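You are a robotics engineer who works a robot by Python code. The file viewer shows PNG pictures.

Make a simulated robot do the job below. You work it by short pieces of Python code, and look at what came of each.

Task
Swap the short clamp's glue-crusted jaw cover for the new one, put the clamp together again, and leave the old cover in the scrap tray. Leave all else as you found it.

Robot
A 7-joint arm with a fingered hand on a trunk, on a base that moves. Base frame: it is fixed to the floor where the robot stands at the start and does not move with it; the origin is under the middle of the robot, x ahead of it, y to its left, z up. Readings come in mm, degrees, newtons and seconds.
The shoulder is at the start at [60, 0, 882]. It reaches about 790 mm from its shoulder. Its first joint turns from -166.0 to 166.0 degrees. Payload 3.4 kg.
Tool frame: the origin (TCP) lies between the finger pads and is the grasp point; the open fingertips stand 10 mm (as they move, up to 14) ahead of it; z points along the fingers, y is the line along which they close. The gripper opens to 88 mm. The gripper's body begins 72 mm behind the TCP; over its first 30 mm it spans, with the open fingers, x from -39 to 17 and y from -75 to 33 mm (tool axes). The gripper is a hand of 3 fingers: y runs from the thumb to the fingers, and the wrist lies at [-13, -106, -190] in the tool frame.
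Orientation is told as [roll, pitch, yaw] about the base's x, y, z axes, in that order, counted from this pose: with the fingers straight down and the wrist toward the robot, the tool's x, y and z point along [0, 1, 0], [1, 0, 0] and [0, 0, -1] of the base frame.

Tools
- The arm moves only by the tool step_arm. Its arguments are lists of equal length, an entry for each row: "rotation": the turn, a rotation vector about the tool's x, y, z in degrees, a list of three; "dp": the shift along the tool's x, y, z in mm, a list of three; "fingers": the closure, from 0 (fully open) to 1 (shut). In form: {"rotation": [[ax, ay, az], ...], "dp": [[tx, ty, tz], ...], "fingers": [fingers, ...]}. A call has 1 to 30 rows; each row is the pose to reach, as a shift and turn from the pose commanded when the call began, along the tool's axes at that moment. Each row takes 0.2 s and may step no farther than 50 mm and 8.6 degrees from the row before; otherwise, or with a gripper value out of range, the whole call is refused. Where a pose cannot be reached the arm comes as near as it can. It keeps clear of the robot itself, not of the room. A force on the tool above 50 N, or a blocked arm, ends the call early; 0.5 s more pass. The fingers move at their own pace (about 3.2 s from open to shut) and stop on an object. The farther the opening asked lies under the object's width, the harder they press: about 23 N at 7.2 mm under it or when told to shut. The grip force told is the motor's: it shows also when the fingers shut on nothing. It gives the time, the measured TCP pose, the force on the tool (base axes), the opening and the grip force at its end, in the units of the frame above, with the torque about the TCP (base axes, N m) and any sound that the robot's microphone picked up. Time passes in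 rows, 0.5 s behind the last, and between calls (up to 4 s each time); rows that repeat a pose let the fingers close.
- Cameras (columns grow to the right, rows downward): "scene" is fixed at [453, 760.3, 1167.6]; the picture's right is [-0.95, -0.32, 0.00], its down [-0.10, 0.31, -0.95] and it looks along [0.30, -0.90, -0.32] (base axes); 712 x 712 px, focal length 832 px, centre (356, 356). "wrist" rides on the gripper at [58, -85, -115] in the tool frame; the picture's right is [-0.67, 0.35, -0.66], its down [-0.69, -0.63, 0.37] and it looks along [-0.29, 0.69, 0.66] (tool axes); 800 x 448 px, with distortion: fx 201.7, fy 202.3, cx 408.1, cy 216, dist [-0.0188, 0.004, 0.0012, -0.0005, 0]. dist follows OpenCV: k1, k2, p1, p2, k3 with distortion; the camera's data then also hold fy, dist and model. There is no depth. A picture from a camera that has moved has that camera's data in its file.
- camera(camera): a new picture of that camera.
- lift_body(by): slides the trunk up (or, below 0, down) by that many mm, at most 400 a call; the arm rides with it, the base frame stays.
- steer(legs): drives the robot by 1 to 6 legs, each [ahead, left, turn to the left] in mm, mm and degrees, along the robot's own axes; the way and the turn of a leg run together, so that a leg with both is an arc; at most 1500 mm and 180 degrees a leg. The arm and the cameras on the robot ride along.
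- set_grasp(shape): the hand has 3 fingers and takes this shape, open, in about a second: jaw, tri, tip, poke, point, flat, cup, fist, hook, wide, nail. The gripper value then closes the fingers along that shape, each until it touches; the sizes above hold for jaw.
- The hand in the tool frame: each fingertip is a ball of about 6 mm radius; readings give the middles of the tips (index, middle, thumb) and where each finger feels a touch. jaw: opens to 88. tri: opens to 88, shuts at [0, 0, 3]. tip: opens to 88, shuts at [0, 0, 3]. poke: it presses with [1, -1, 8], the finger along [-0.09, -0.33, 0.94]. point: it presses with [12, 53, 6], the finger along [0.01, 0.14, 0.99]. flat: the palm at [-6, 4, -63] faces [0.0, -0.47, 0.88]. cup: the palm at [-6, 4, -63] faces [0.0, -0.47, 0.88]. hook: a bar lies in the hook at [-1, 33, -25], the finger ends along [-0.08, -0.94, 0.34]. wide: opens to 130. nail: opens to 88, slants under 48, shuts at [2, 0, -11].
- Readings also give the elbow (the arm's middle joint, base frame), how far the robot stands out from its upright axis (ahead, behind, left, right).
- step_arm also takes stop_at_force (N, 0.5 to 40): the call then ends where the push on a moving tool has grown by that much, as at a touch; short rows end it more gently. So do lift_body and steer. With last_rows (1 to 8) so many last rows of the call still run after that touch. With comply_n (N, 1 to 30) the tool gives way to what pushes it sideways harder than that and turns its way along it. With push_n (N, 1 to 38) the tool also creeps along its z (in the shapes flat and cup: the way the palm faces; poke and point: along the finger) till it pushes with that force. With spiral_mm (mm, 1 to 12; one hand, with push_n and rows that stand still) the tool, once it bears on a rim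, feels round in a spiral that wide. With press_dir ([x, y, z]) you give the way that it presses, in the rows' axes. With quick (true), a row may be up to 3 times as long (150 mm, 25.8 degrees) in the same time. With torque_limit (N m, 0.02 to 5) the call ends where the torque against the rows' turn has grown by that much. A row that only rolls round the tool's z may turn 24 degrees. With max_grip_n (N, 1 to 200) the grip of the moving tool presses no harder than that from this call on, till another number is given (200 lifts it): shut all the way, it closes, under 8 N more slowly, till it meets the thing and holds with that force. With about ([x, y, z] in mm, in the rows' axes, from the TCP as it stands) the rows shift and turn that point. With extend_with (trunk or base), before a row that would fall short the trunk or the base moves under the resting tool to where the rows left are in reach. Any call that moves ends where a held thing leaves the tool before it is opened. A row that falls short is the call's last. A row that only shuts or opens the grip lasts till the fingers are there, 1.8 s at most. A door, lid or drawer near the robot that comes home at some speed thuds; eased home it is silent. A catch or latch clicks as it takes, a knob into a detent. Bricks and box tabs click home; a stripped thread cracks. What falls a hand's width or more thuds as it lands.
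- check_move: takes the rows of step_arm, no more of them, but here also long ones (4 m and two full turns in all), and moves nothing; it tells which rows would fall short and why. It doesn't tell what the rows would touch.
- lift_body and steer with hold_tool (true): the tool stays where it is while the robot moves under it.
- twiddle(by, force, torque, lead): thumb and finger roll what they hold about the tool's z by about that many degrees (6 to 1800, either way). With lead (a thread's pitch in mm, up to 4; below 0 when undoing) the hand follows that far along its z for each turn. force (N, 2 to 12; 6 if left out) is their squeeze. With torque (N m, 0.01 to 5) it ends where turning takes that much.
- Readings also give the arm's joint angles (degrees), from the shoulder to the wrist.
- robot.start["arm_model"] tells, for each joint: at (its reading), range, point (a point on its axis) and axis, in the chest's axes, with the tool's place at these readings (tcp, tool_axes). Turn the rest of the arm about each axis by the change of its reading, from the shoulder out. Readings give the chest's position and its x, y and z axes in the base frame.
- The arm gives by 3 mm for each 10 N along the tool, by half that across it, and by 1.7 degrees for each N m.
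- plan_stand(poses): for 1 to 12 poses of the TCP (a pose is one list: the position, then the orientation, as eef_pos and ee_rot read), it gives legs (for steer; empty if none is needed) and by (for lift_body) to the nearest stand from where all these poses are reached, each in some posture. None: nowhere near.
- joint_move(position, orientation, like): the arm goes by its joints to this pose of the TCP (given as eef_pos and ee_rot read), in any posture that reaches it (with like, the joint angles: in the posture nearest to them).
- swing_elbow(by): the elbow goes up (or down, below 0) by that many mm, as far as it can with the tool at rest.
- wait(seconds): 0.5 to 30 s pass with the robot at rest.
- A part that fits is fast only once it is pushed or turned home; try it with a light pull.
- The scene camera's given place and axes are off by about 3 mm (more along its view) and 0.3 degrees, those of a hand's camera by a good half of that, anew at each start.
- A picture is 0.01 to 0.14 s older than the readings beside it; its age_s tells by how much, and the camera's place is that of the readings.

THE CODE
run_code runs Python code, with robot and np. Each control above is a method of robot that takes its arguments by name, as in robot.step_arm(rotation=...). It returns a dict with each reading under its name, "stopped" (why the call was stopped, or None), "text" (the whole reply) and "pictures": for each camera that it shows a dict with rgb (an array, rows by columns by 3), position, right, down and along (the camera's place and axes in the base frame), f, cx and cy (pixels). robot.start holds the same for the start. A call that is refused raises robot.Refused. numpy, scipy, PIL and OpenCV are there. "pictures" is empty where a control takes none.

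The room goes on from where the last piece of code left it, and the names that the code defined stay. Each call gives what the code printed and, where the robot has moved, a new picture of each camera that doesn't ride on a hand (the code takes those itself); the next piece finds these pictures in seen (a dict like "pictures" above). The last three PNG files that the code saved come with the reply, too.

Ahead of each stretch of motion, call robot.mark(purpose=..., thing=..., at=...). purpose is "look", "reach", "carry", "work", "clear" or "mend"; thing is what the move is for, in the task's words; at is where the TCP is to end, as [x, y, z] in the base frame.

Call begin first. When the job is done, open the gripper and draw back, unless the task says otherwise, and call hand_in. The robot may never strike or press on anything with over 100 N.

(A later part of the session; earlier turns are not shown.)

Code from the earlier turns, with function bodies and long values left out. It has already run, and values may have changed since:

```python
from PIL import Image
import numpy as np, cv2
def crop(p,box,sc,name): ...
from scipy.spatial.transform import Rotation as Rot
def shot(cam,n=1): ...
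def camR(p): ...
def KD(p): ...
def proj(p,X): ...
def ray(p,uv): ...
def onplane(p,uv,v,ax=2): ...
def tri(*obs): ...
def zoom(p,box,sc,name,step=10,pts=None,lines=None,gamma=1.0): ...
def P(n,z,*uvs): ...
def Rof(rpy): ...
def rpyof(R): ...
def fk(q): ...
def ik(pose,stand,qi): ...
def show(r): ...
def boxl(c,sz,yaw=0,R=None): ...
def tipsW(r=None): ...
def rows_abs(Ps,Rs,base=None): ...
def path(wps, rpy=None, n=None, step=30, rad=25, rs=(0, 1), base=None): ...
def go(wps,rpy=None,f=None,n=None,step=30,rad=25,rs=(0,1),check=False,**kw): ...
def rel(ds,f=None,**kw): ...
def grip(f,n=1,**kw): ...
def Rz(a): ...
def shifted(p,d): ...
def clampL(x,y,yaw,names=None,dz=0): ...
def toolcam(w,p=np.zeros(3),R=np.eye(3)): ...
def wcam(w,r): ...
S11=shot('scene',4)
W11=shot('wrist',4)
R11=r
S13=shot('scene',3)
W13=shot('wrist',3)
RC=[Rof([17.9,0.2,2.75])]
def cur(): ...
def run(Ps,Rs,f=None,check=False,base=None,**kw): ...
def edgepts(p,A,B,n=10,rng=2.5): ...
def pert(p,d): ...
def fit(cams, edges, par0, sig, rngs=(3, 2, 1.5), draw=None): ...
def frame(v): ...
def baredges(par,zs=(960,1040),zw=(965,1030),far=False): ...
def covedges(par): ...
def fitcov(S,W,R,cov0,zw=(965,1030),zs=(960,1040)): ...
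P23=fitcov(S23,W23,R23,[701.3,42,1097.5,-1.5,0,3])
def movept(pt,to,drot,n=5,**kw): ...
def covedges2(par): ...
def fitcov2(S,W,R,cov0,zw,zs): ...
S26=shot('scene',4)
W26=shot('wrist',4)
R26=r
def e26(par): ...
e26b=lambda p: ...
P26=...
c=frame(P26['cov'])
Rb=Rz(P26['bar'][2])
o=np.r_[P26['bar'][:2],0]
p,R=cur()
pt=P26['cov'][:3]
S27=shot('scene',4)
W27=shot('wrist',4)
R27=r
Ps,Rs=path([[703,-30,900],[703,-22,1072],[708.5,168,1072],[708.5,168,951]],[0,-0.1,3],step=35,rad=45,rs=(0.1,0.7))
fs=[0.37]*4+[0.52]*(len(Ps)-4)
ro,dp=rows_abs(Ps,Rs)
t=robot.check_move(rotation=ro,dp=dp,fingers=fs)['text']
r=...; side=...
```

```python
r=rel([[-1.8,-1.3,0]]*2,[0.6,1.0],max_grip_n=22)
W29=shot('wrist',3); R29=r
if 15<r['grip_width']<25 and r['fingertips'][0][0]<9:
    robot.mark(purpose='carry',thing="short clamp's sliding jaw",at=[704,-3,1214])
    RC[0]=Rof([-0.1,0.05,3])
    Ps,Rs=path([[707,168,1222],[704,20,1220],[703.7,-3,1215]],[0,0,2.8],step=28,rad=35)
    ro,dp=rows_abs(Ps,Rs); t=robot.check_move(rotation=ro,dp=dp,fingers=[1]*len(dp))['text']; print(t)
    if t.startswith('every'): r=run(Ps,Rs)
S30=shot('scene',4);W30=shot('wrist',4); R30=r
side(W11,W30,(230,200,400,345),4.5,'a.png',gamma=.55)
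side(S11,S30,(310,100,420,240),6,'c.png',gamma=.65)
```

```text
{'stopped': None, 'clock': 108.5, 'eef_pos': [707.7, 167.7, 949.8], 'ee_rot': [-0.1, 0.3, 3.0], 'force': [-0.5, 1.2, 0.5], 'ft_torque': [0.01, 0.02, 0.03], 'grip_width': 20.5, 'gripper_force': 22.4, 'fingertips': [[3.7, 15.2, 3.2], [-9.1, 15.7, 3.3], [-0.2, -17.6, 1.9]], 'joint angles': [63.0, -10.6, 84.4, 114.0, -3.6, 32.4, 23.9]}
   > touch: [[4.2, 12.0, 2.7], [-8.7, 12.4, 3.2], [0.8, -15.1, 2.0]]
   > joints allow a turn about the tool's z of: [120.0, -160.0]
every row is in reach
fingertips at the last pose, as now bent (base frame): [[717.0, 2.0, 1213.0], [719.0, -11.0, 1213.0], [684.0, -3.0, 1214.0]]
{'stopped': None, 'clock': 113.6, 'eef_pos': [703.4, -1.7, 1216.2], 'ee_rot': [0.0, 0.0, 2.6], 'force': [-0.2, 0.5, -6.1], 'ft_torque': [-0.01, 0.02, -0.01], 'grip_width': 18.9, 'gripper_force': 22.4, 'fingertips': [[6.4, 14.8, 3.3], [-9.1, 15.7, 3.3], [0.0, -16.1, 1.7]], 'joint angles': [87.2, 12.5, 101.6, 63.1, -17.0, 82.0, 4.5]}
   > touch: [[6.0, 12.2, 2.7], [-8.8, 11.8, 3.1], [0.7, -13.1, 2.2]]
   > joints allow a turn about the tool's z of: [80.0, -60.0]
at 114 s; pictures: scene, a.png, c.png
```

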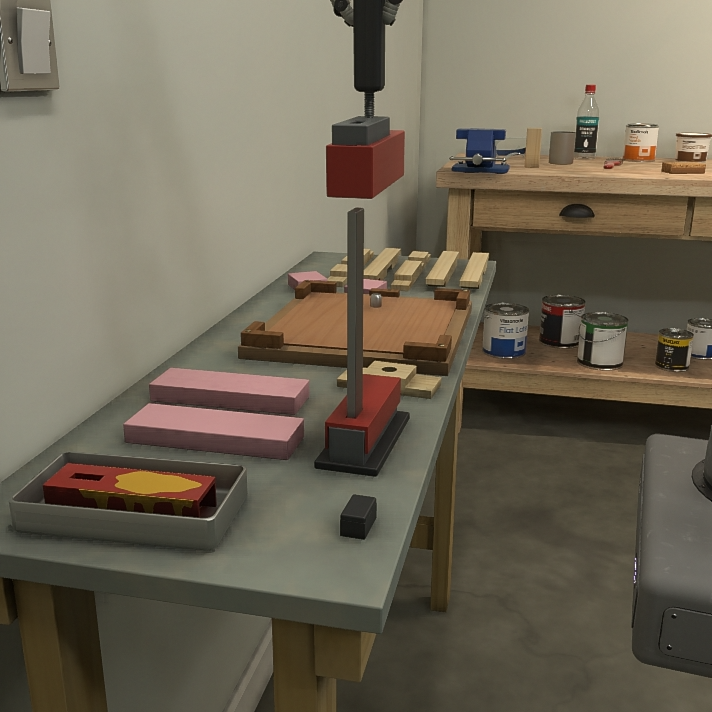

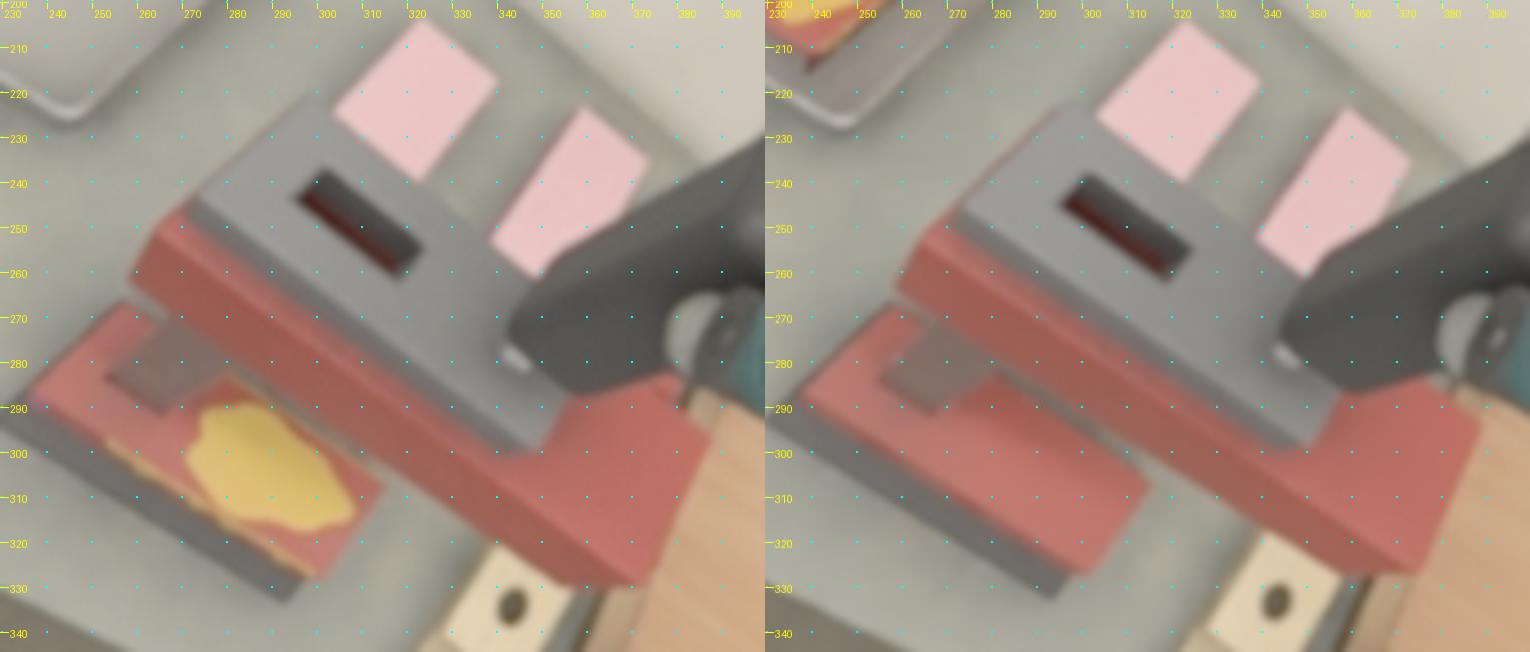

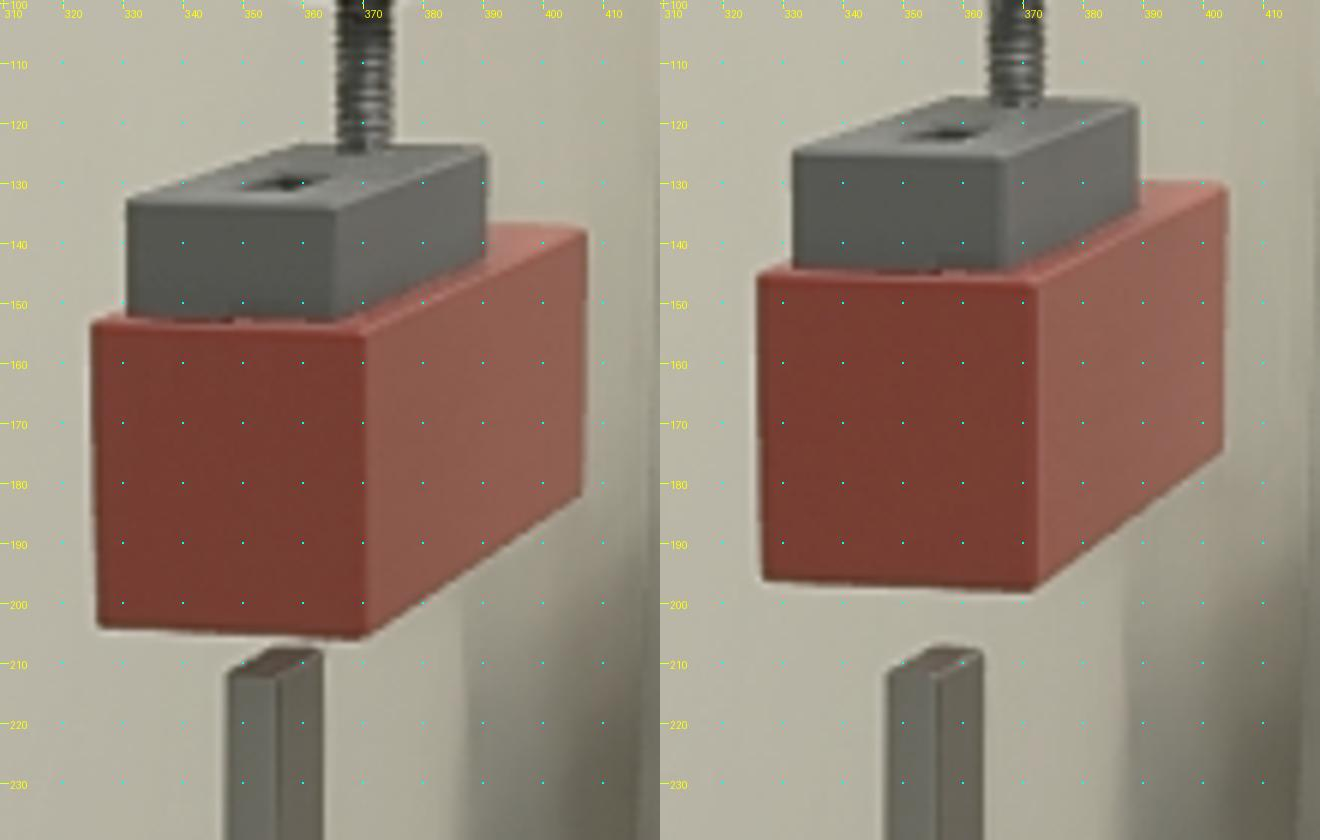

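```python
def jawedges(par,slot=True):
    c=frame(par['jaw']); h,e,L,H,g,ge,gl,G,sx,sy=par['jdim']
    E=[('s',c(h,e,4),c(h,e,H-4)),('s',c(h-3,e,0),c(-h+3,e,0)),('s',c(-h,e-6,0),c(-h,L+6,0)),('s',c(-h,L,4),c(-h,L,H-4)),('s',c(-h,e,4),c(-h,e,H-4)),
       ('s',c(-h+3,L,H),c(-h+11,L,H)),('s',c(g,ge,H+4),c(g,ge,G-2)),('s',c(-g,gl,H+8),c(-g,gl,G-2)),('s',c(g,ge-6,G),c(g,gl+8,G)),
       ('w',c(-h,e-3,0),c(-h,-100,0)),('w',c(-h,e,5),c(-h,e,H-5)),('w',c(-h,L,5),c(-h,L,H-5)),('w',c(-h+4,L,H),c(h-4,L,H)),('w',c(g,12,G),c(g,-6,G)),('w',c(-g+2,gl,G),c(0,gl,G))]
    if slot: E+=[('w',c(-3,sy,G),c(3,sy,G)),('w',c(-3,-sy,G),c(3,-sy,G)),('w',c(sx,-10,G),c(sx,10,G)),('w',c(-sx,-10,G),c(-sx,10,G))]
    return E
def baseedges(par):
    b=frame(np.r_[par['bar'][:2],0,0,0,par['bar'][2]]); o=par['co']; c=frame(np.r_[b(o[0],o[1],o[2]),0,0,par['bar'][2]+o[3]]); h,e,H=21.4,29.93,28.55
    return [('s',b(4.3,13,960),b(4.3,13,1040)),('s',b(-4.3,-13,960),b(-4.3,-13,1040)),
            ('s',c(h,e,-3),c(h,e,-24)),('s',c(h,25,0),c(h,-30,0)),('s',c(-h,25,-H),c(-h,-90,-H)),('s',c(14,e-140,0),c(-16,e-140,0)),('s',c(-18,e,0),c(18,e,0)),('s',c(-h,e-140,-3),c(-h,e-140,-24)),
            ('w',c(-17,e,0),c(17,e,0)),('w',c(-17,e-140,0),c(17,e-140,0)),('w',c(-h,22,-H),c(-h,-100,-H)),('w',c(h,-50,0),c(h,-100,0)),
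            ('w',b(-4.5,-13.1,855),b(-4.5,-13.1,900)),('w',b(4.5,13.1,855),b(4.5,13.1,880))]
def fitjaw(S,W,R,j0,draw=True):
    par=fit(dict(s=shifted(S,[1.7,.6,0]),w=wcam(W,R)),lambda p:jawedges(p)+baseedges(p),
      dict(jaw=j0,jdim=[21,30,-110,45,16,27,-58,61,5.2,14],bar=[700.2,41.3,2.8],co=[0.4,0.3,849.3,0],w=np.zeros(6)),
      dict(jaw=[5,5,5,2,2,3],jdim=[.4,.4,.5,1,.5,1,2,1,.4,.4],bar=[2,2,.3],co=[.7,.4,1,.5],w=[1.5,1.5,1.5,.15,.15,.2]),rngs=(2.5,1.5,1.2),
      draw=dict(s=((310,100,420,240),7,'c.png'),w=((225,200,400,345),6,'a.png')) if draw else None)
    print(par); print('slot-bar',par['jaw'][:2]-par['bar'][:2]); return par
P11=fitjaw(S11,W11,R11,[700.4,39,1057,-1,0,2.5],False)
P30=fitjaw(S30,W30,R30,[700,40,1064,-1,0,4.7])
```

```text
edge res [-0.   -0.1   0.09 -0.04 -0.01  0.02  0.   -0.11 -0.01 -0.01  0.01 -0.    0.12 -0.1   0.   -0.    0.01 -0.05 -0.01 -0.07 -0.03 -0.04 -0.06  0.
  0.22  0.08  0.   -0.2   0.04  0.01 -0.01  0.15 -0.01]
{'jaw': array([ 699.37,   37.34, 1057.66,   -1.91,   -0.1 ,    2.42]), 'jdim': array([  20.75,   29.91, -110.06,   44.41,   15.9 ,   27.03,  -60.17,   61.22,    5.13,   14.16]), 'bar': array([700.09,  41.67,   2.87]), 'co': array([  0.83,   0.06, 848.84,   0.07]), 'w': array([-1.13, -0.14,  0.89,  0.04, -0.02, -0.01])}
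slot-bar [-0.72 -4.33]
edge res [-0.02 -0.15  0.19  0.07 -0.02 -0.02  0.02 -0.04  0.01 -0.03 -0.   -0.06  0.   -0.05  0.    0.01  0.01 -0.02 -0.05 -0.06 -0.01  0.07 -0.03  0.03
  0.14  0.1  -0.   -0.05  0.01  0.8  -0.8   0.06  0.12]
{'jaw': array([ 698.79,   38.64, 1064.7 ,   -1.93,    0.02,    4.57]), 'jdim': array([  20.85,   29.94, -110.  ,   44.32,   15.87,   26.98,  -62.26,   61.09,    5.11,   14.23]), 'bar': array([700.11,  41.5 ,   2.85]), 'co': array([  0.94,   0.1 , 848.99,   0.07]), 'w': array([ 0.57, -0.51,  2.42, -0.07,  0.21,  0.26])}
slot-bar [-1.32 -2.87]
at 114 s; pictures: c.png, a.png
```

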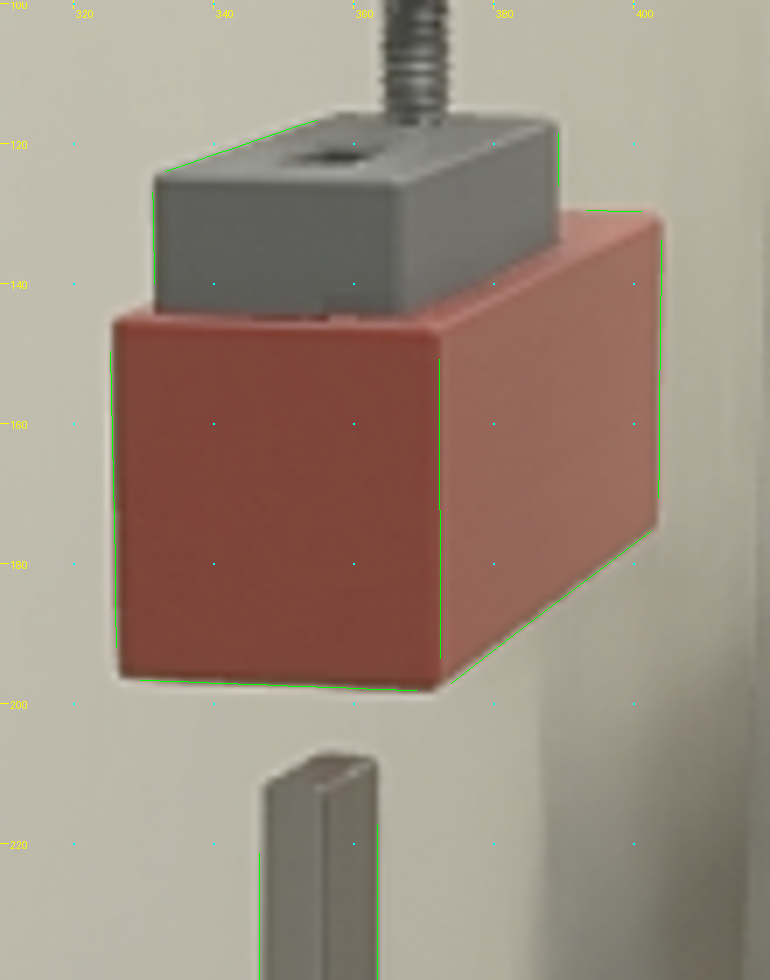

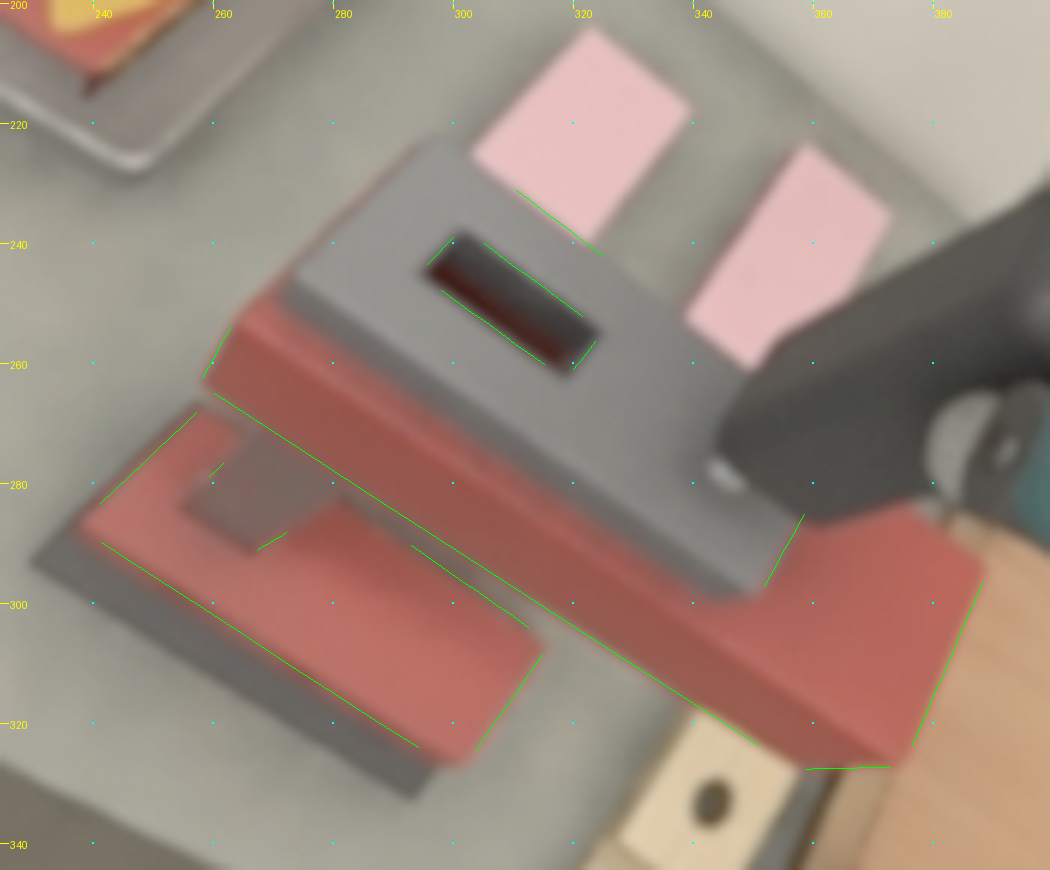

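```python
robot.mark(purpose='work',thing="short clamp's sliding jaw",at=[703.5,-3.5,1000])
r=movept(P30['jaw'][:3],[P30['bar'][0],P30['bar'][1],1053],[1.8,-0.1,-1.7],n=5)
S31=shot('scene',4);W31=shot('wrist',4); R31=r
P31=fitjaw(S31,W31,R31,[700.1,41,1053,-.3,0,2.9])
```

```text
{'stopped': None, 'clock': 114.9, 'eef_pos': [702.2, -5.6, 1203.4], 'ee_rot': [1.7, 0.1, 1.2], 'force': [0.6, -0.4, -5.7], 'ft_torque': [-0.03, -0.04, 0.03], 'grip_width': 18.9, 'gripper_force': 21.7, 'fingertips': [[6.4, 14.8, 3.3], [-9.1, 15.7, 3.3], [0.0, -16.1, 1.7]], 'joint angles': [95.6, 15.0, 110.9, 68.8, -18.8, 79.0, 7.8]}
   > touch: [[6.5, 11.9, 2.5], [-9.4, 12.9, 3.9], [-0.6, -13.7, 1.7]]
   > joints allow a turn about the tool's z of: [80.0, -70.0]
edge res [-0.02 -0.11  0.21  0.03 -0.08 -0.    0.01 -0.04  0.01 -0.04  0.    0.    0.   -0.09  0.    0.    0.   -0.07 -0.1  -0.03  0.01  0.03 -0.02  0.04
  0.17  0.21  0.06 -0.12  0.    0.05  0.   -0.27  0.33]
{'jaw': array([ 696.95,   44.66, 1052.12,   -1.45,   -0.07,    3.38]), 'jdim': array([  20.65,   29.94, -109.86,   43.88,   15.84,   27.42,  -61.37,   60.55,    5.09,   14.  ]), 'bar': array([700.31,  40.84,   2.87]), 'co': array([  1.03,  -0.03, 848.66,   0.04]), 'w': array([-0.24,  0.75,  0.77,  0.06,  0.1 ,  0.02])}
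slot-bar [-3.36  3.82]
at 115 s; pictures: scene, c.png, a.png
```

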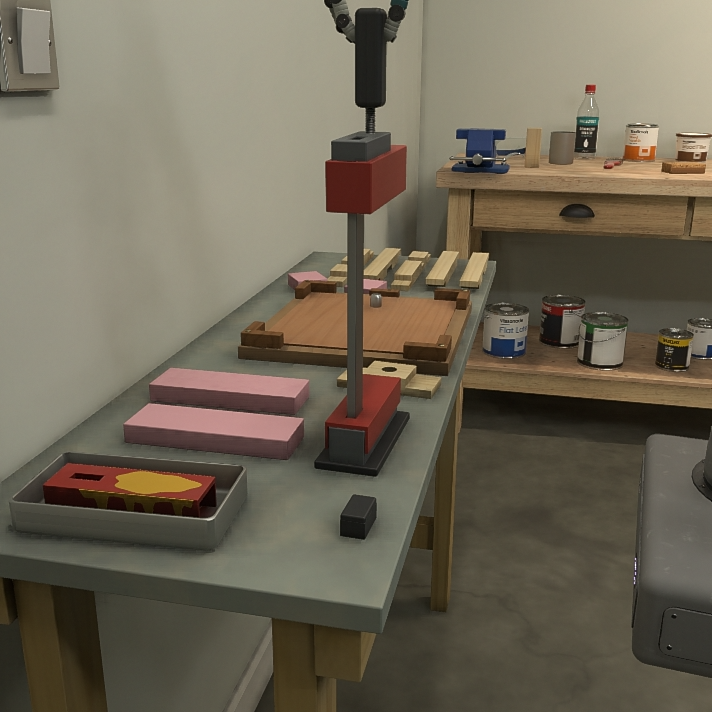

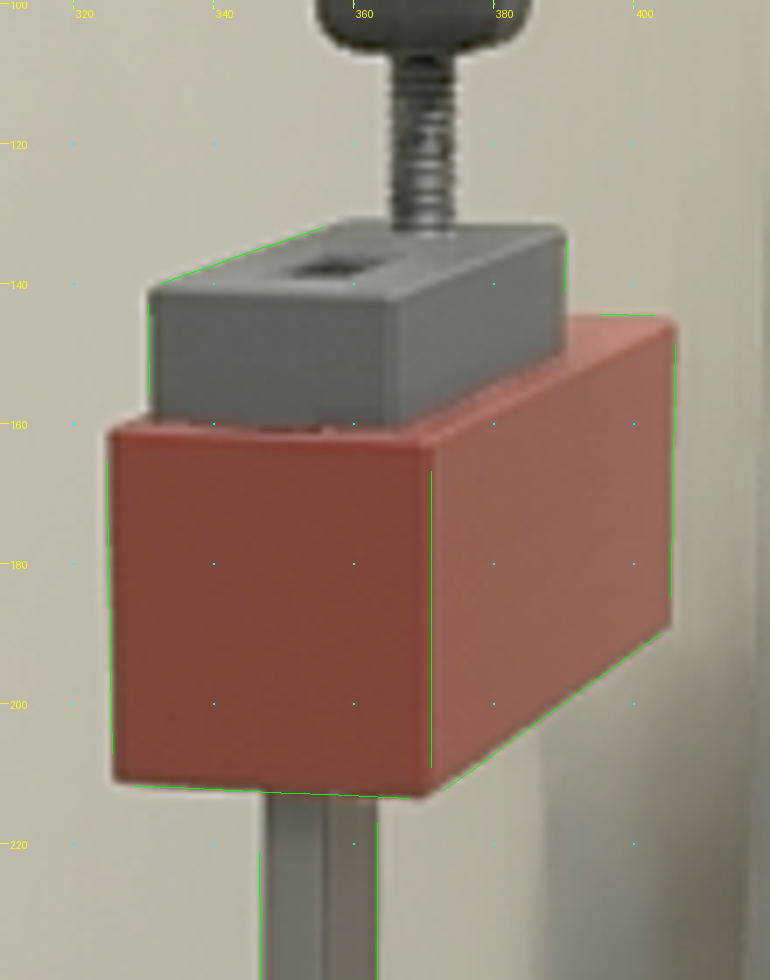

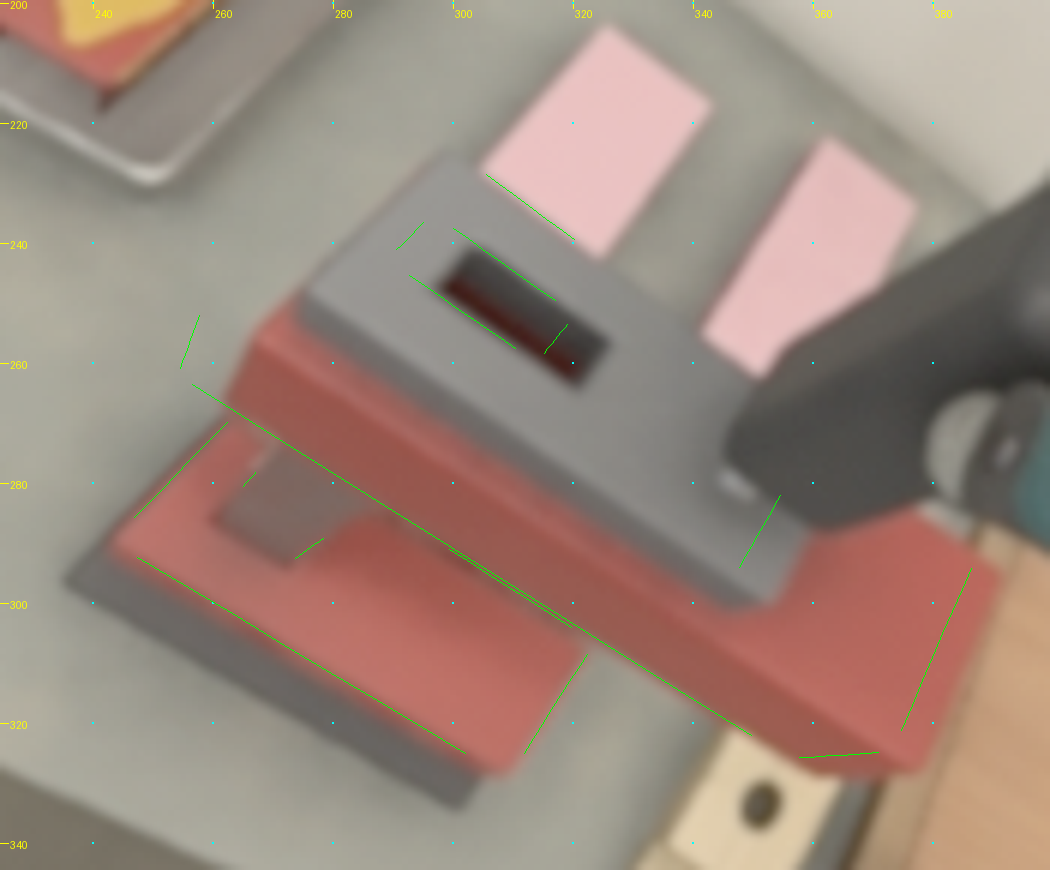

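```python
_be=baseedges
def baseedges(par):
    E=_be(par); return [e for i,e in enumerate(E) if i not in (10,11)]
P31=fitjaw(S31,W31,R31,[700,37,1052,-1.5,0,3.3])
P31=fitjaw(S31,W31,R31,P31['jaw'])
_=fitjaw(S30,W30,R30,P30['jaw'],False)
_=fitjaw(S11,W11,R11,P11['jaw'],False)
```

```text
edge res [-0.07 -0.08  0.16  0.04 -0.14  0.02  0.1  -0.01 -0.01 -0.03  0.01  0.04  0.1  -0.18  0.    0.02  0.01  0.01 -0.06 -0.04  0.   -0.02  0.02  0.1
  0.18  0.13  0.03 -0.15  0.01 -0.22  0.26]
{'jaw': array([ 699.75,   36.87, 1050.88,   -1.63,   -0.29,    3.22]), 'jdim': array([  20.87,   29.72, -110.06,   44.19,   15.84,   27.91,  -62.07,   61.16,    5.08,   14.08]), 'bar': array([700.02,  41.73,   2.89]), 'co': array([  1.01,  -0.18, 848.96,   0.09]), 'w': array([ 0.96,  0.77,  0.36,  0.13, -0.05,  0.13])}
slot-bar [-0.26 -4.86]
edge res [-0.07 -0.09  0.18  0.02 -0.2  -0.01  0.1   0.01 -0.02 -0.02 -0.01 -0.01  0.02 -0.18  0.04  0.04 -0.01  0.01 -0.02 -0.04  0.   -0.01  0.01  0.09
  0.17  0.13  0.03 -0.13  0.02 -0.19  0.27]
{'jaw': array([ 699.74,   36.86, 1050.88,   -1.64,   -0.25,    3.2 ]), 'jdim': array([  20.88,   29.75, -109.98,   44.14,   15.83,   27.85,  -62.18,   61.18,    5.1 ,   14.08]), 'bar': array([700.04,  41.67,   2.88]), 'co': array([  1.03,  -0.22, 848.92,   0.08]), 'w': array([ 0.89,  0.81,  0.55,  0.11, -0.05,  0.15])}
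slot-bar [-0.3 -4.8]
edge res [-0.04 -0.17  0.19  0.08 -0.08 -0.01  0.    0.01 -0.03 -0.01  0.01 -0.11  0.09 -0.05 -0.03 -0.    0.01  0.01 -0.02 -0.06 -0.02 -0.02  0.01  0.03
  0.16  0.13  0.09 -0.08  0.01  0.16 -0.08]
{'jaw': array([ 698.8 ,   38.76, 1064.73,   -1.96,   -0.08,    4.55]), 'jdim': array([  20.85,   29.86, -109.78,   44.26,   15.85,   27.09,  -62.13,   61.08,    5.12,   14.21]), 'bar': array([700.04,  41.75,   2.87]), 'co': array([  0.86,   0.19, 849.14,   0.12]), 'w': array([ 0.02, -0.4 ,  1.67, -0.02,  0.02,  0.13])}
slot-bar [-1.24 -2.99]
edge res [-0.07 -0.06  0.06 -0.11  0.01  0.02  0.    0.01  0.01 -0.03  0.01  0.    0.19  0.01 -0.02 -0.    0.02  0.01  0.01 -0.06 -0.06 -0.11 -0.11 -0.02
  0.2   0.11  0.   -0.21  0.11  0.05  0.01]
{'jaw': array([ 699.33,   37.43, 1057.65,   -1.9 ,    0.06,    2.42]), 'jdim': array([  20.77,   29.85, -110.02,   44.38,   15.72,   27.13,  -62.03,   61.27,    5.13,   14.14]), 'bar': array([700.06,  41.72,   2.93]), 'co': array([  0.87,   0.15, 848.89,   0.32]), 'w': array([-0.69,  0.03,  0.7 ,  0.04,  0.04, -0.08])}
slot-bar [-0.72 -4.3 ]
at 115 s; pictures: c.png, a.png
```

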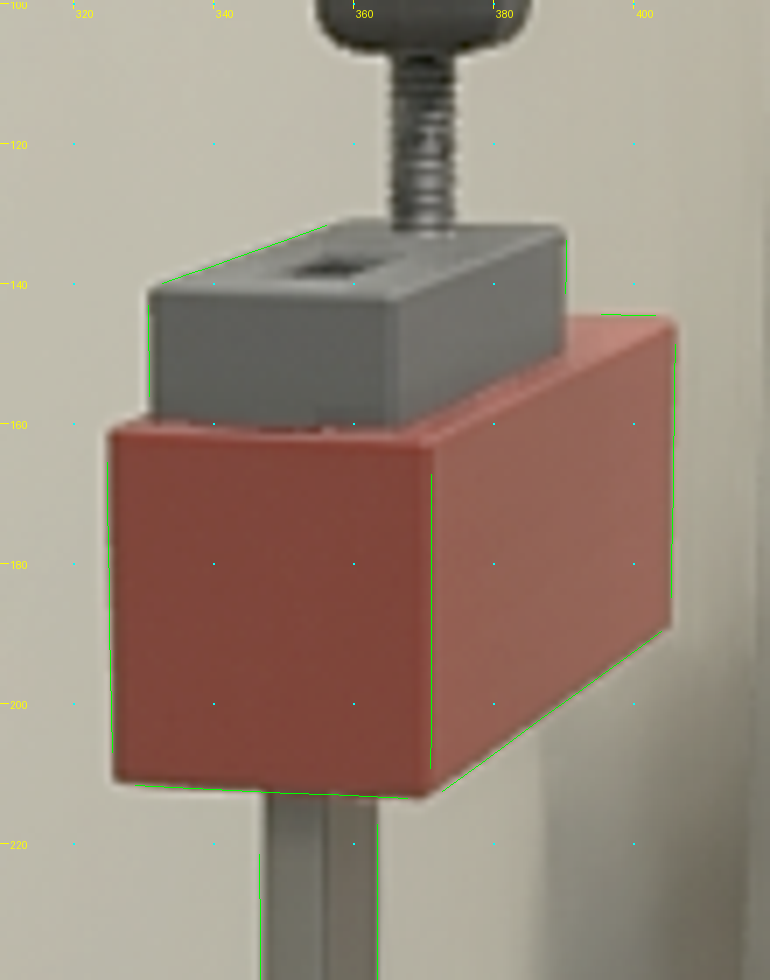

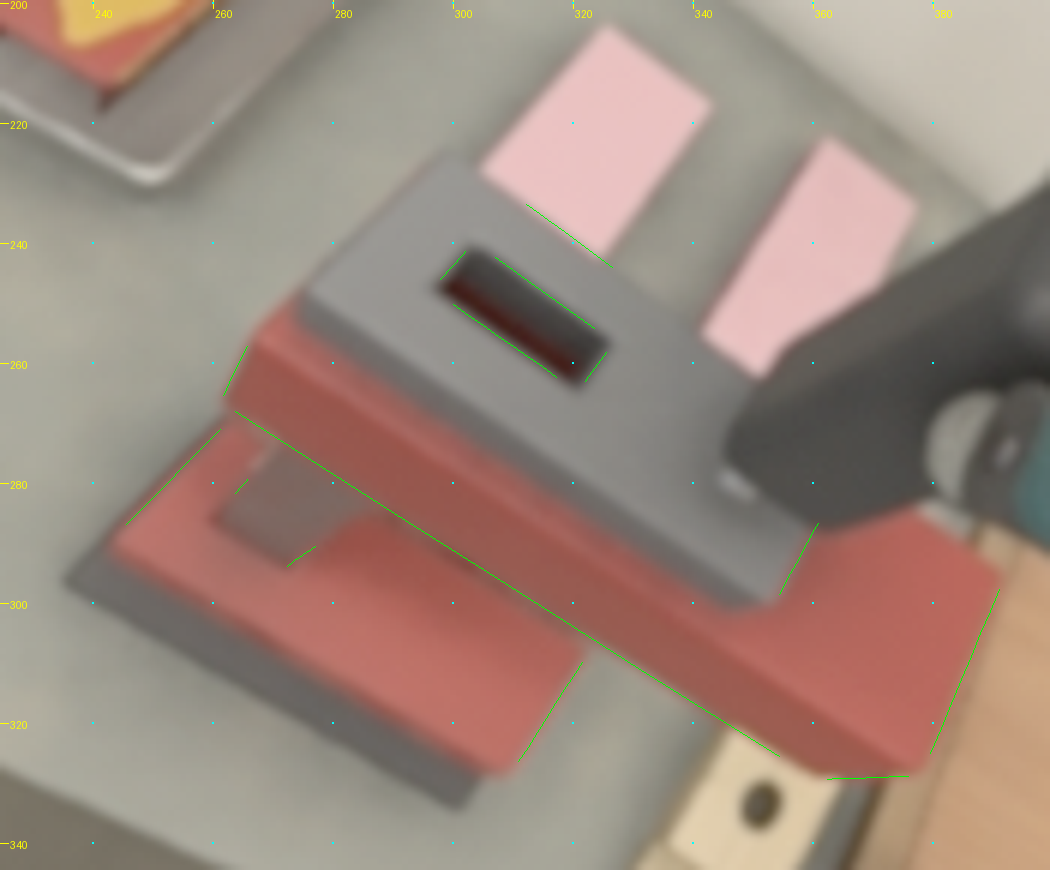

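```python
r=rel([np.array([0.3,4.7,0])*k for k in (.3,.7,1)])
S32=shot('scene',4);W32=shot('wrist',4); R32=r
P32=fitjaw(S32,W32,R32,P31['jaw']+[.3,4.7,0,0,0,0],False)
P32=fitjaw(S32,W32,R32,P32['jaw'])
```

```text
{'stopped': None, 'clock': 115.8, 'eef_pos': [702.9, 0.6, 1202.6], 'ee_rot': [1.7, 0.2, 1.1], 'force': [0.6, -1.4, -5.1], 'ft_torque': [-0.04, -0.04, 0.04], 'grip_width': 18.8, 'gripper_force': 22.1, 'fingertips': [[6.4, 14.8, 3.3], [-9.1, 15.7, 3.3], [1.3, -17.1, 1.6]], 'joint angles': [95.8, 14.8, 111.7, 69.0, -19.0, 79.1, 8.5]}
   > touch: [[6.0, 11.6, 3.9], [-9.7, 12.7, 3.0], [0.4, -14.3, 2.4]]
   > joints allow a turn about the tool's z of: [80.0, -70.0]
edge res [-0.01 -0.01  0.05  0.   -0.   -0.02  0.    0.    0.02  0.   -0.05  0.   -0.05 -0.08  0.    0.03  0.03 -0.01 -0.01 -0.03 -0.04 -0.02  0.01  0.06
  0.15  0.14  0.07 -0.    0.1   0.5  -0.39]
{'jaw': array([ 700.49,   42.52, 1050.5 ,   -1.62,   -0.04,    0.94]), 'jdim': array([  20.7 ,   29.58, -110.11,   44.78,   15.84,   27.21,  -58.  ,   61.29,    5.12,   14.12]), 'bar': array([700.31,  40.93,   2.84]), 'co': array([  0.75,   0.66, 848.98,   0.12]), 'w': array([-0.36,  0.26,  1.7 ,  0.08,  0.06, -0.03])}
slot-bar [0.19 1.59]
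edge res [-0.04 -0.03  0.11 -0.02 -0.01  0.02 -0.01  0.01  0.06 -0.09 -0.02  0.02 -0.05 -0.12  0.    0.05  0.03  0.02 -0.03 -0.05 -0.04 -0.02  0.02  0.04
  0.16  0.12  0.07 -0.    0.09  0.49 -0.39]
{'jaw': array([ 700.37,   42.37, 1050.59,   -1.81,   -0.09,    0.52]), 'jdim': array([  20.75,   29.52, -110.06,   44.25,   15.79,   27.3 ,  -62.08,   61.28,    5.09,   14.1 ]), 'bar': array([700.34,  40.83,   2.83]), 'co': array([  0.75,   0.68, 848.93,   0.13]), 'w': array([-0.31,  0.29,  1.29,  0.05,  0.07,  0.04])}
slot-bar [0.03 1.55]
at 116 s; pictures: scene, c.png, a.png
```

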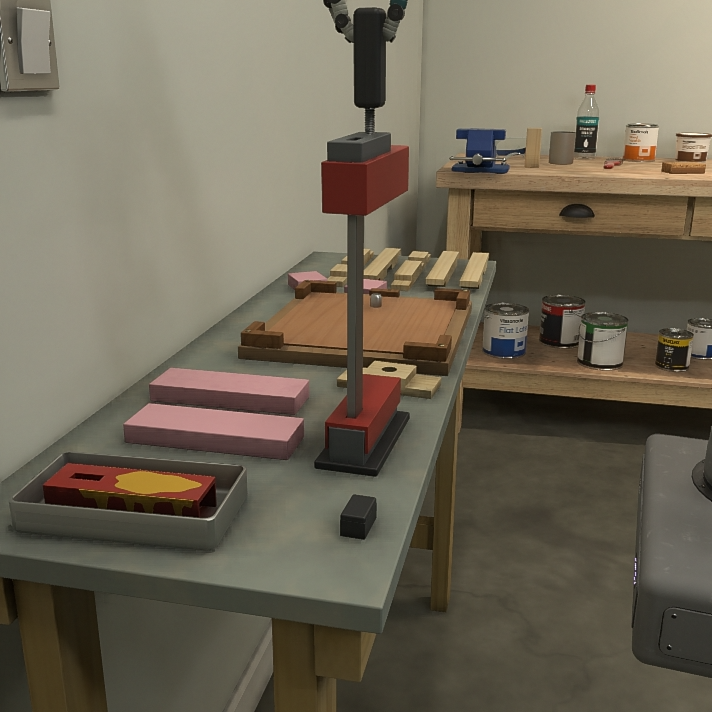

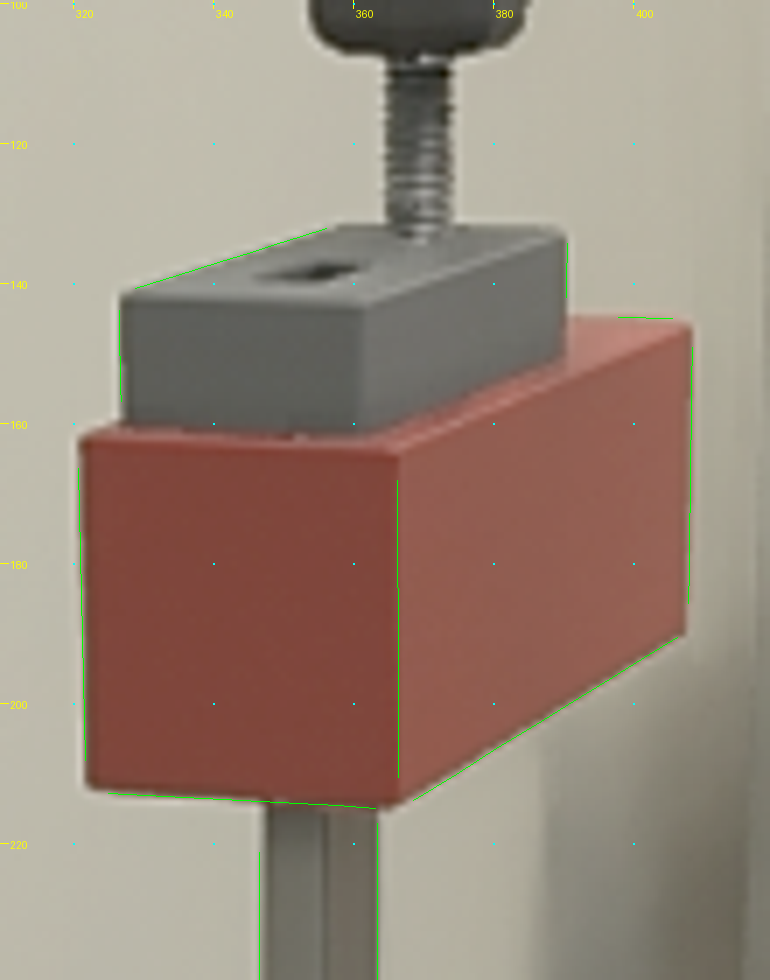

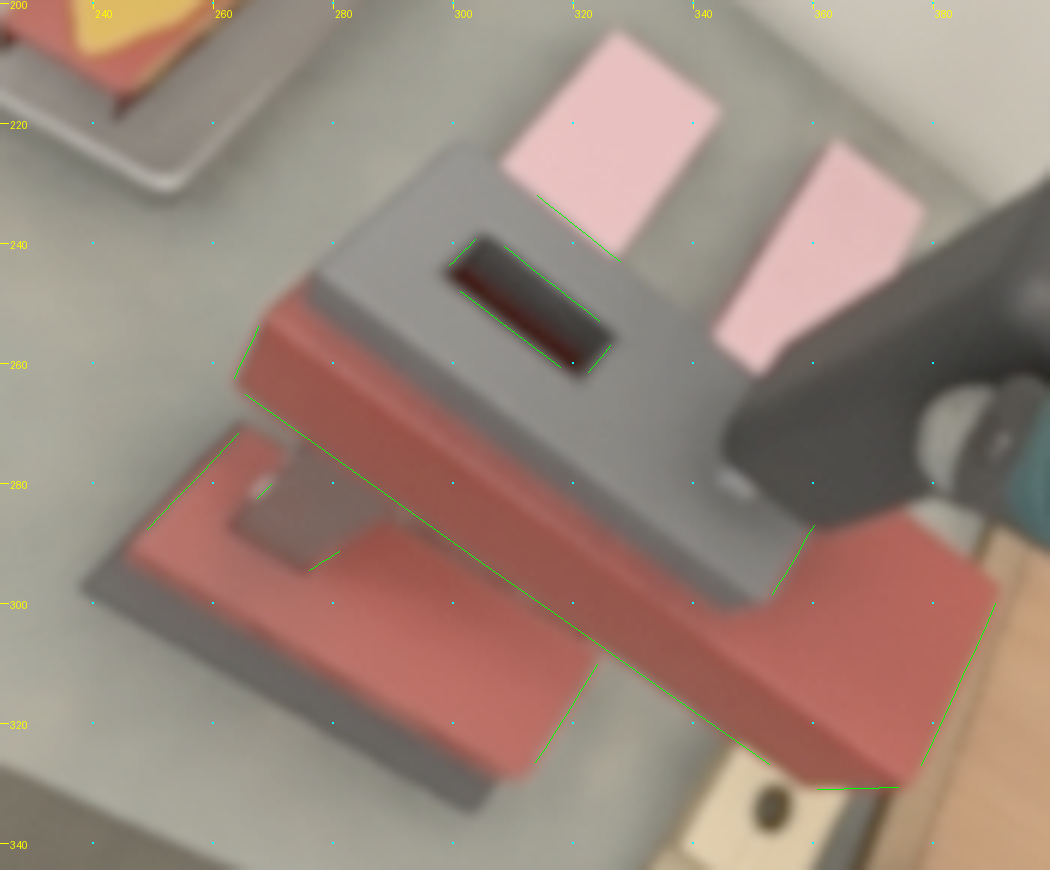

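```python
S33=shot('scene',4);W33=shot('wrist',4)
print(np.abs(S33['rgb'][100:240,310:420].astype(int)-S32['rgb'][100:240,310:420]).max())
def e27(par):
    E=e26(par); b=frame(np.r_[par['bar'][:2],0,0,0,par['bar'][2]]); c=frame(par['cov'])
    return E[:6]+[('s',c(21.4,29.93,-3),c(21.4,29.93,-16))]+E[7:11]+E[15:17]+[('w',b(-4.5,13.2,860),b(-4.5,13.2,900)),('w',b(-4.5,-13.1,860),b(-4.5,-13.1,900))]
P27=fit(dict(s=shifted(S27,[1.7,.6,0]),w=wcam(W27,R27)),e27,dict(cov=[701,41.5,849,0,-.2,3],bar=[700.6,41.2,2.9],jd=[17.5,30,-106],w=np.zeros(6)),
   dict(cov=[5,5,1,.3,.3,2],bar=[2,2,.3],jd=[.5,1,2],w=[1.5,1.5,1.5,.25,.25,.25]),rngs=(3,2,1.5,1.2))
print(P27)
def baseedges(par):
    E=_be(par); return [e for i,e in enumerate(E) if i not in (10,11,12,13)]
for S,W,R,Pp in [(S31,W31,R31,P31),(S33,W33,R32,P32)]:
    q=fitjaw(S,W,R,Pp['jaw'],False); print('jaw - cover y',q['jaw'][1]-q['bar'][1]-q['co'][1])
P33=q
```

```text
2
edge res [-0.09  0.1   0.15  0.3  -0.2  -0.09 -0.    0.14  0.1  -0.01  0.05  0.    0.04 -0.01  0.05]
{'cov': array([701.28,  40.94, 848.72,  -0.07,  -0.3 ,   3.01]), 'bar': array([700.65,  41.44,   2.94]), 'jd': array([  17.5,   30. , -106. ]), 'w': array([ 1.93,  1.61, -0.65, -0.02, -0.02, -0.01])}
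edge res [-0.06 -0.1   0.18  0.01 -0.19 -0.01  0.1   0.01 -0.02 -0.02  0.   -0.02  0.01 -0.18  0.03  0.03 -0.01  0.01 -0.01 -0.05 -0.   -0.02  0.02  0.06
  0.18  0.16  0.03 -0.07  0.09]
{'jaw': array([ 699.63,   37.16, 1050.92,   -1.63,   -0.23,    3.22]), 'jdim': array([  20.87,   29.75, -110.07,   44.14,   15.82,   27.84,  -62.24,   61.16,    5.1 ,   14.1 ]), 'bar': array([700.25,  41.09,   2.86]), 'co': array([  0.86,   0.33, 848.89,   0.1 ]), 'w': array([ 0.9 ,  1.17,  0.78,  0.08, -0.01,  0.19])}
slot-bar [-0.62 -3.93]
jaw - cover y -4.264171560678885
edge res [-0.05 -0.08  0.09 -0.07  0.    0.01 -0.01  0.01  0.04 -0.02 -0.    0.07 -0.   -0.12 -0.    0.    0.01  0.02 -0.08 -0.04  0.01 -0.03  0.01  0.03
  0.15  0.14  0.04 -0.05  0.08]
{'jaw': array([ 700.45,   42.26, 1050.58,   -1.81,   -0.13,    0.5 ]), 'jdim': array([  20.75,   29.45, -109.94,   44.27,   15.78,   27.33,  -62.04,   61.27,    5.09,   14.08]), 'bar': array([700.21,  41.17,   2.86]), 'co': array([  0.86,   0.33, 848.94,   0.11]), 'w': array([-0.42,  0.24,  0.9 ,  0.05,  0.  ,  0.  ])}
slot-bar [0.24 1.1 ]
jaw - cover y 0.7632981236343096
at 116 s; pictures: none, as the robot has not moved
```

```python
p,R=cur(); pt=P33['jaw'][:3]; Ps=[];Rs=[]
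for i,z in enumerate((0,0,1,2,3.5,5,7,9,12)):
    k=min(1,(i+1)/2); D=Rz(2.0*k)
    Ps.append(pt+[-0.15*k,-0.7*k,-z]+D@(p-pt)); Rs.append(D@R)
r=run(Ps,Rs,stop_at_force=2.5); RC[0]=Rs[-1]
S34=shot('scene',4);W34=shot('wrist',4); R34=r
side(W33,W34,(230,200,400,345),4.5,'a.png',gamma=.55)
side(S33,S34,(310,100,420,240),6,'c.png',gamma=.65)
```

```text
{'stopped': None, 'clock': 118.2, 'eef_pos': [703.5, 0.6, 1190.7], 'ee_rot': [1.8, 0.0, 3.1], 'force': [-1.0, 0.0, -6.5], 'ft_torque': [0.01, 0.04, 0.02], 'grip_width': 19.1, 'gripper_force': 22.2, 'fingertips': [[3.4, 14.8, 3.1], [-9.7, 16.1, 2.8], [-0.8, -17.1, 1.7]], 'joint angles': [97.4, 17.0, 114.3, 72.8, -20.2, 76.5, 7.8]}
   > touch: [[3.2, 12.4, 3.3], [-9.2, 11.9, 2.5], [-0.7, -14.6, 2.1]]
   > joints allow a turn about the tool's z of: [80.0, -70.0]
at 118 s; pictures: scene, a.png, c.png
```

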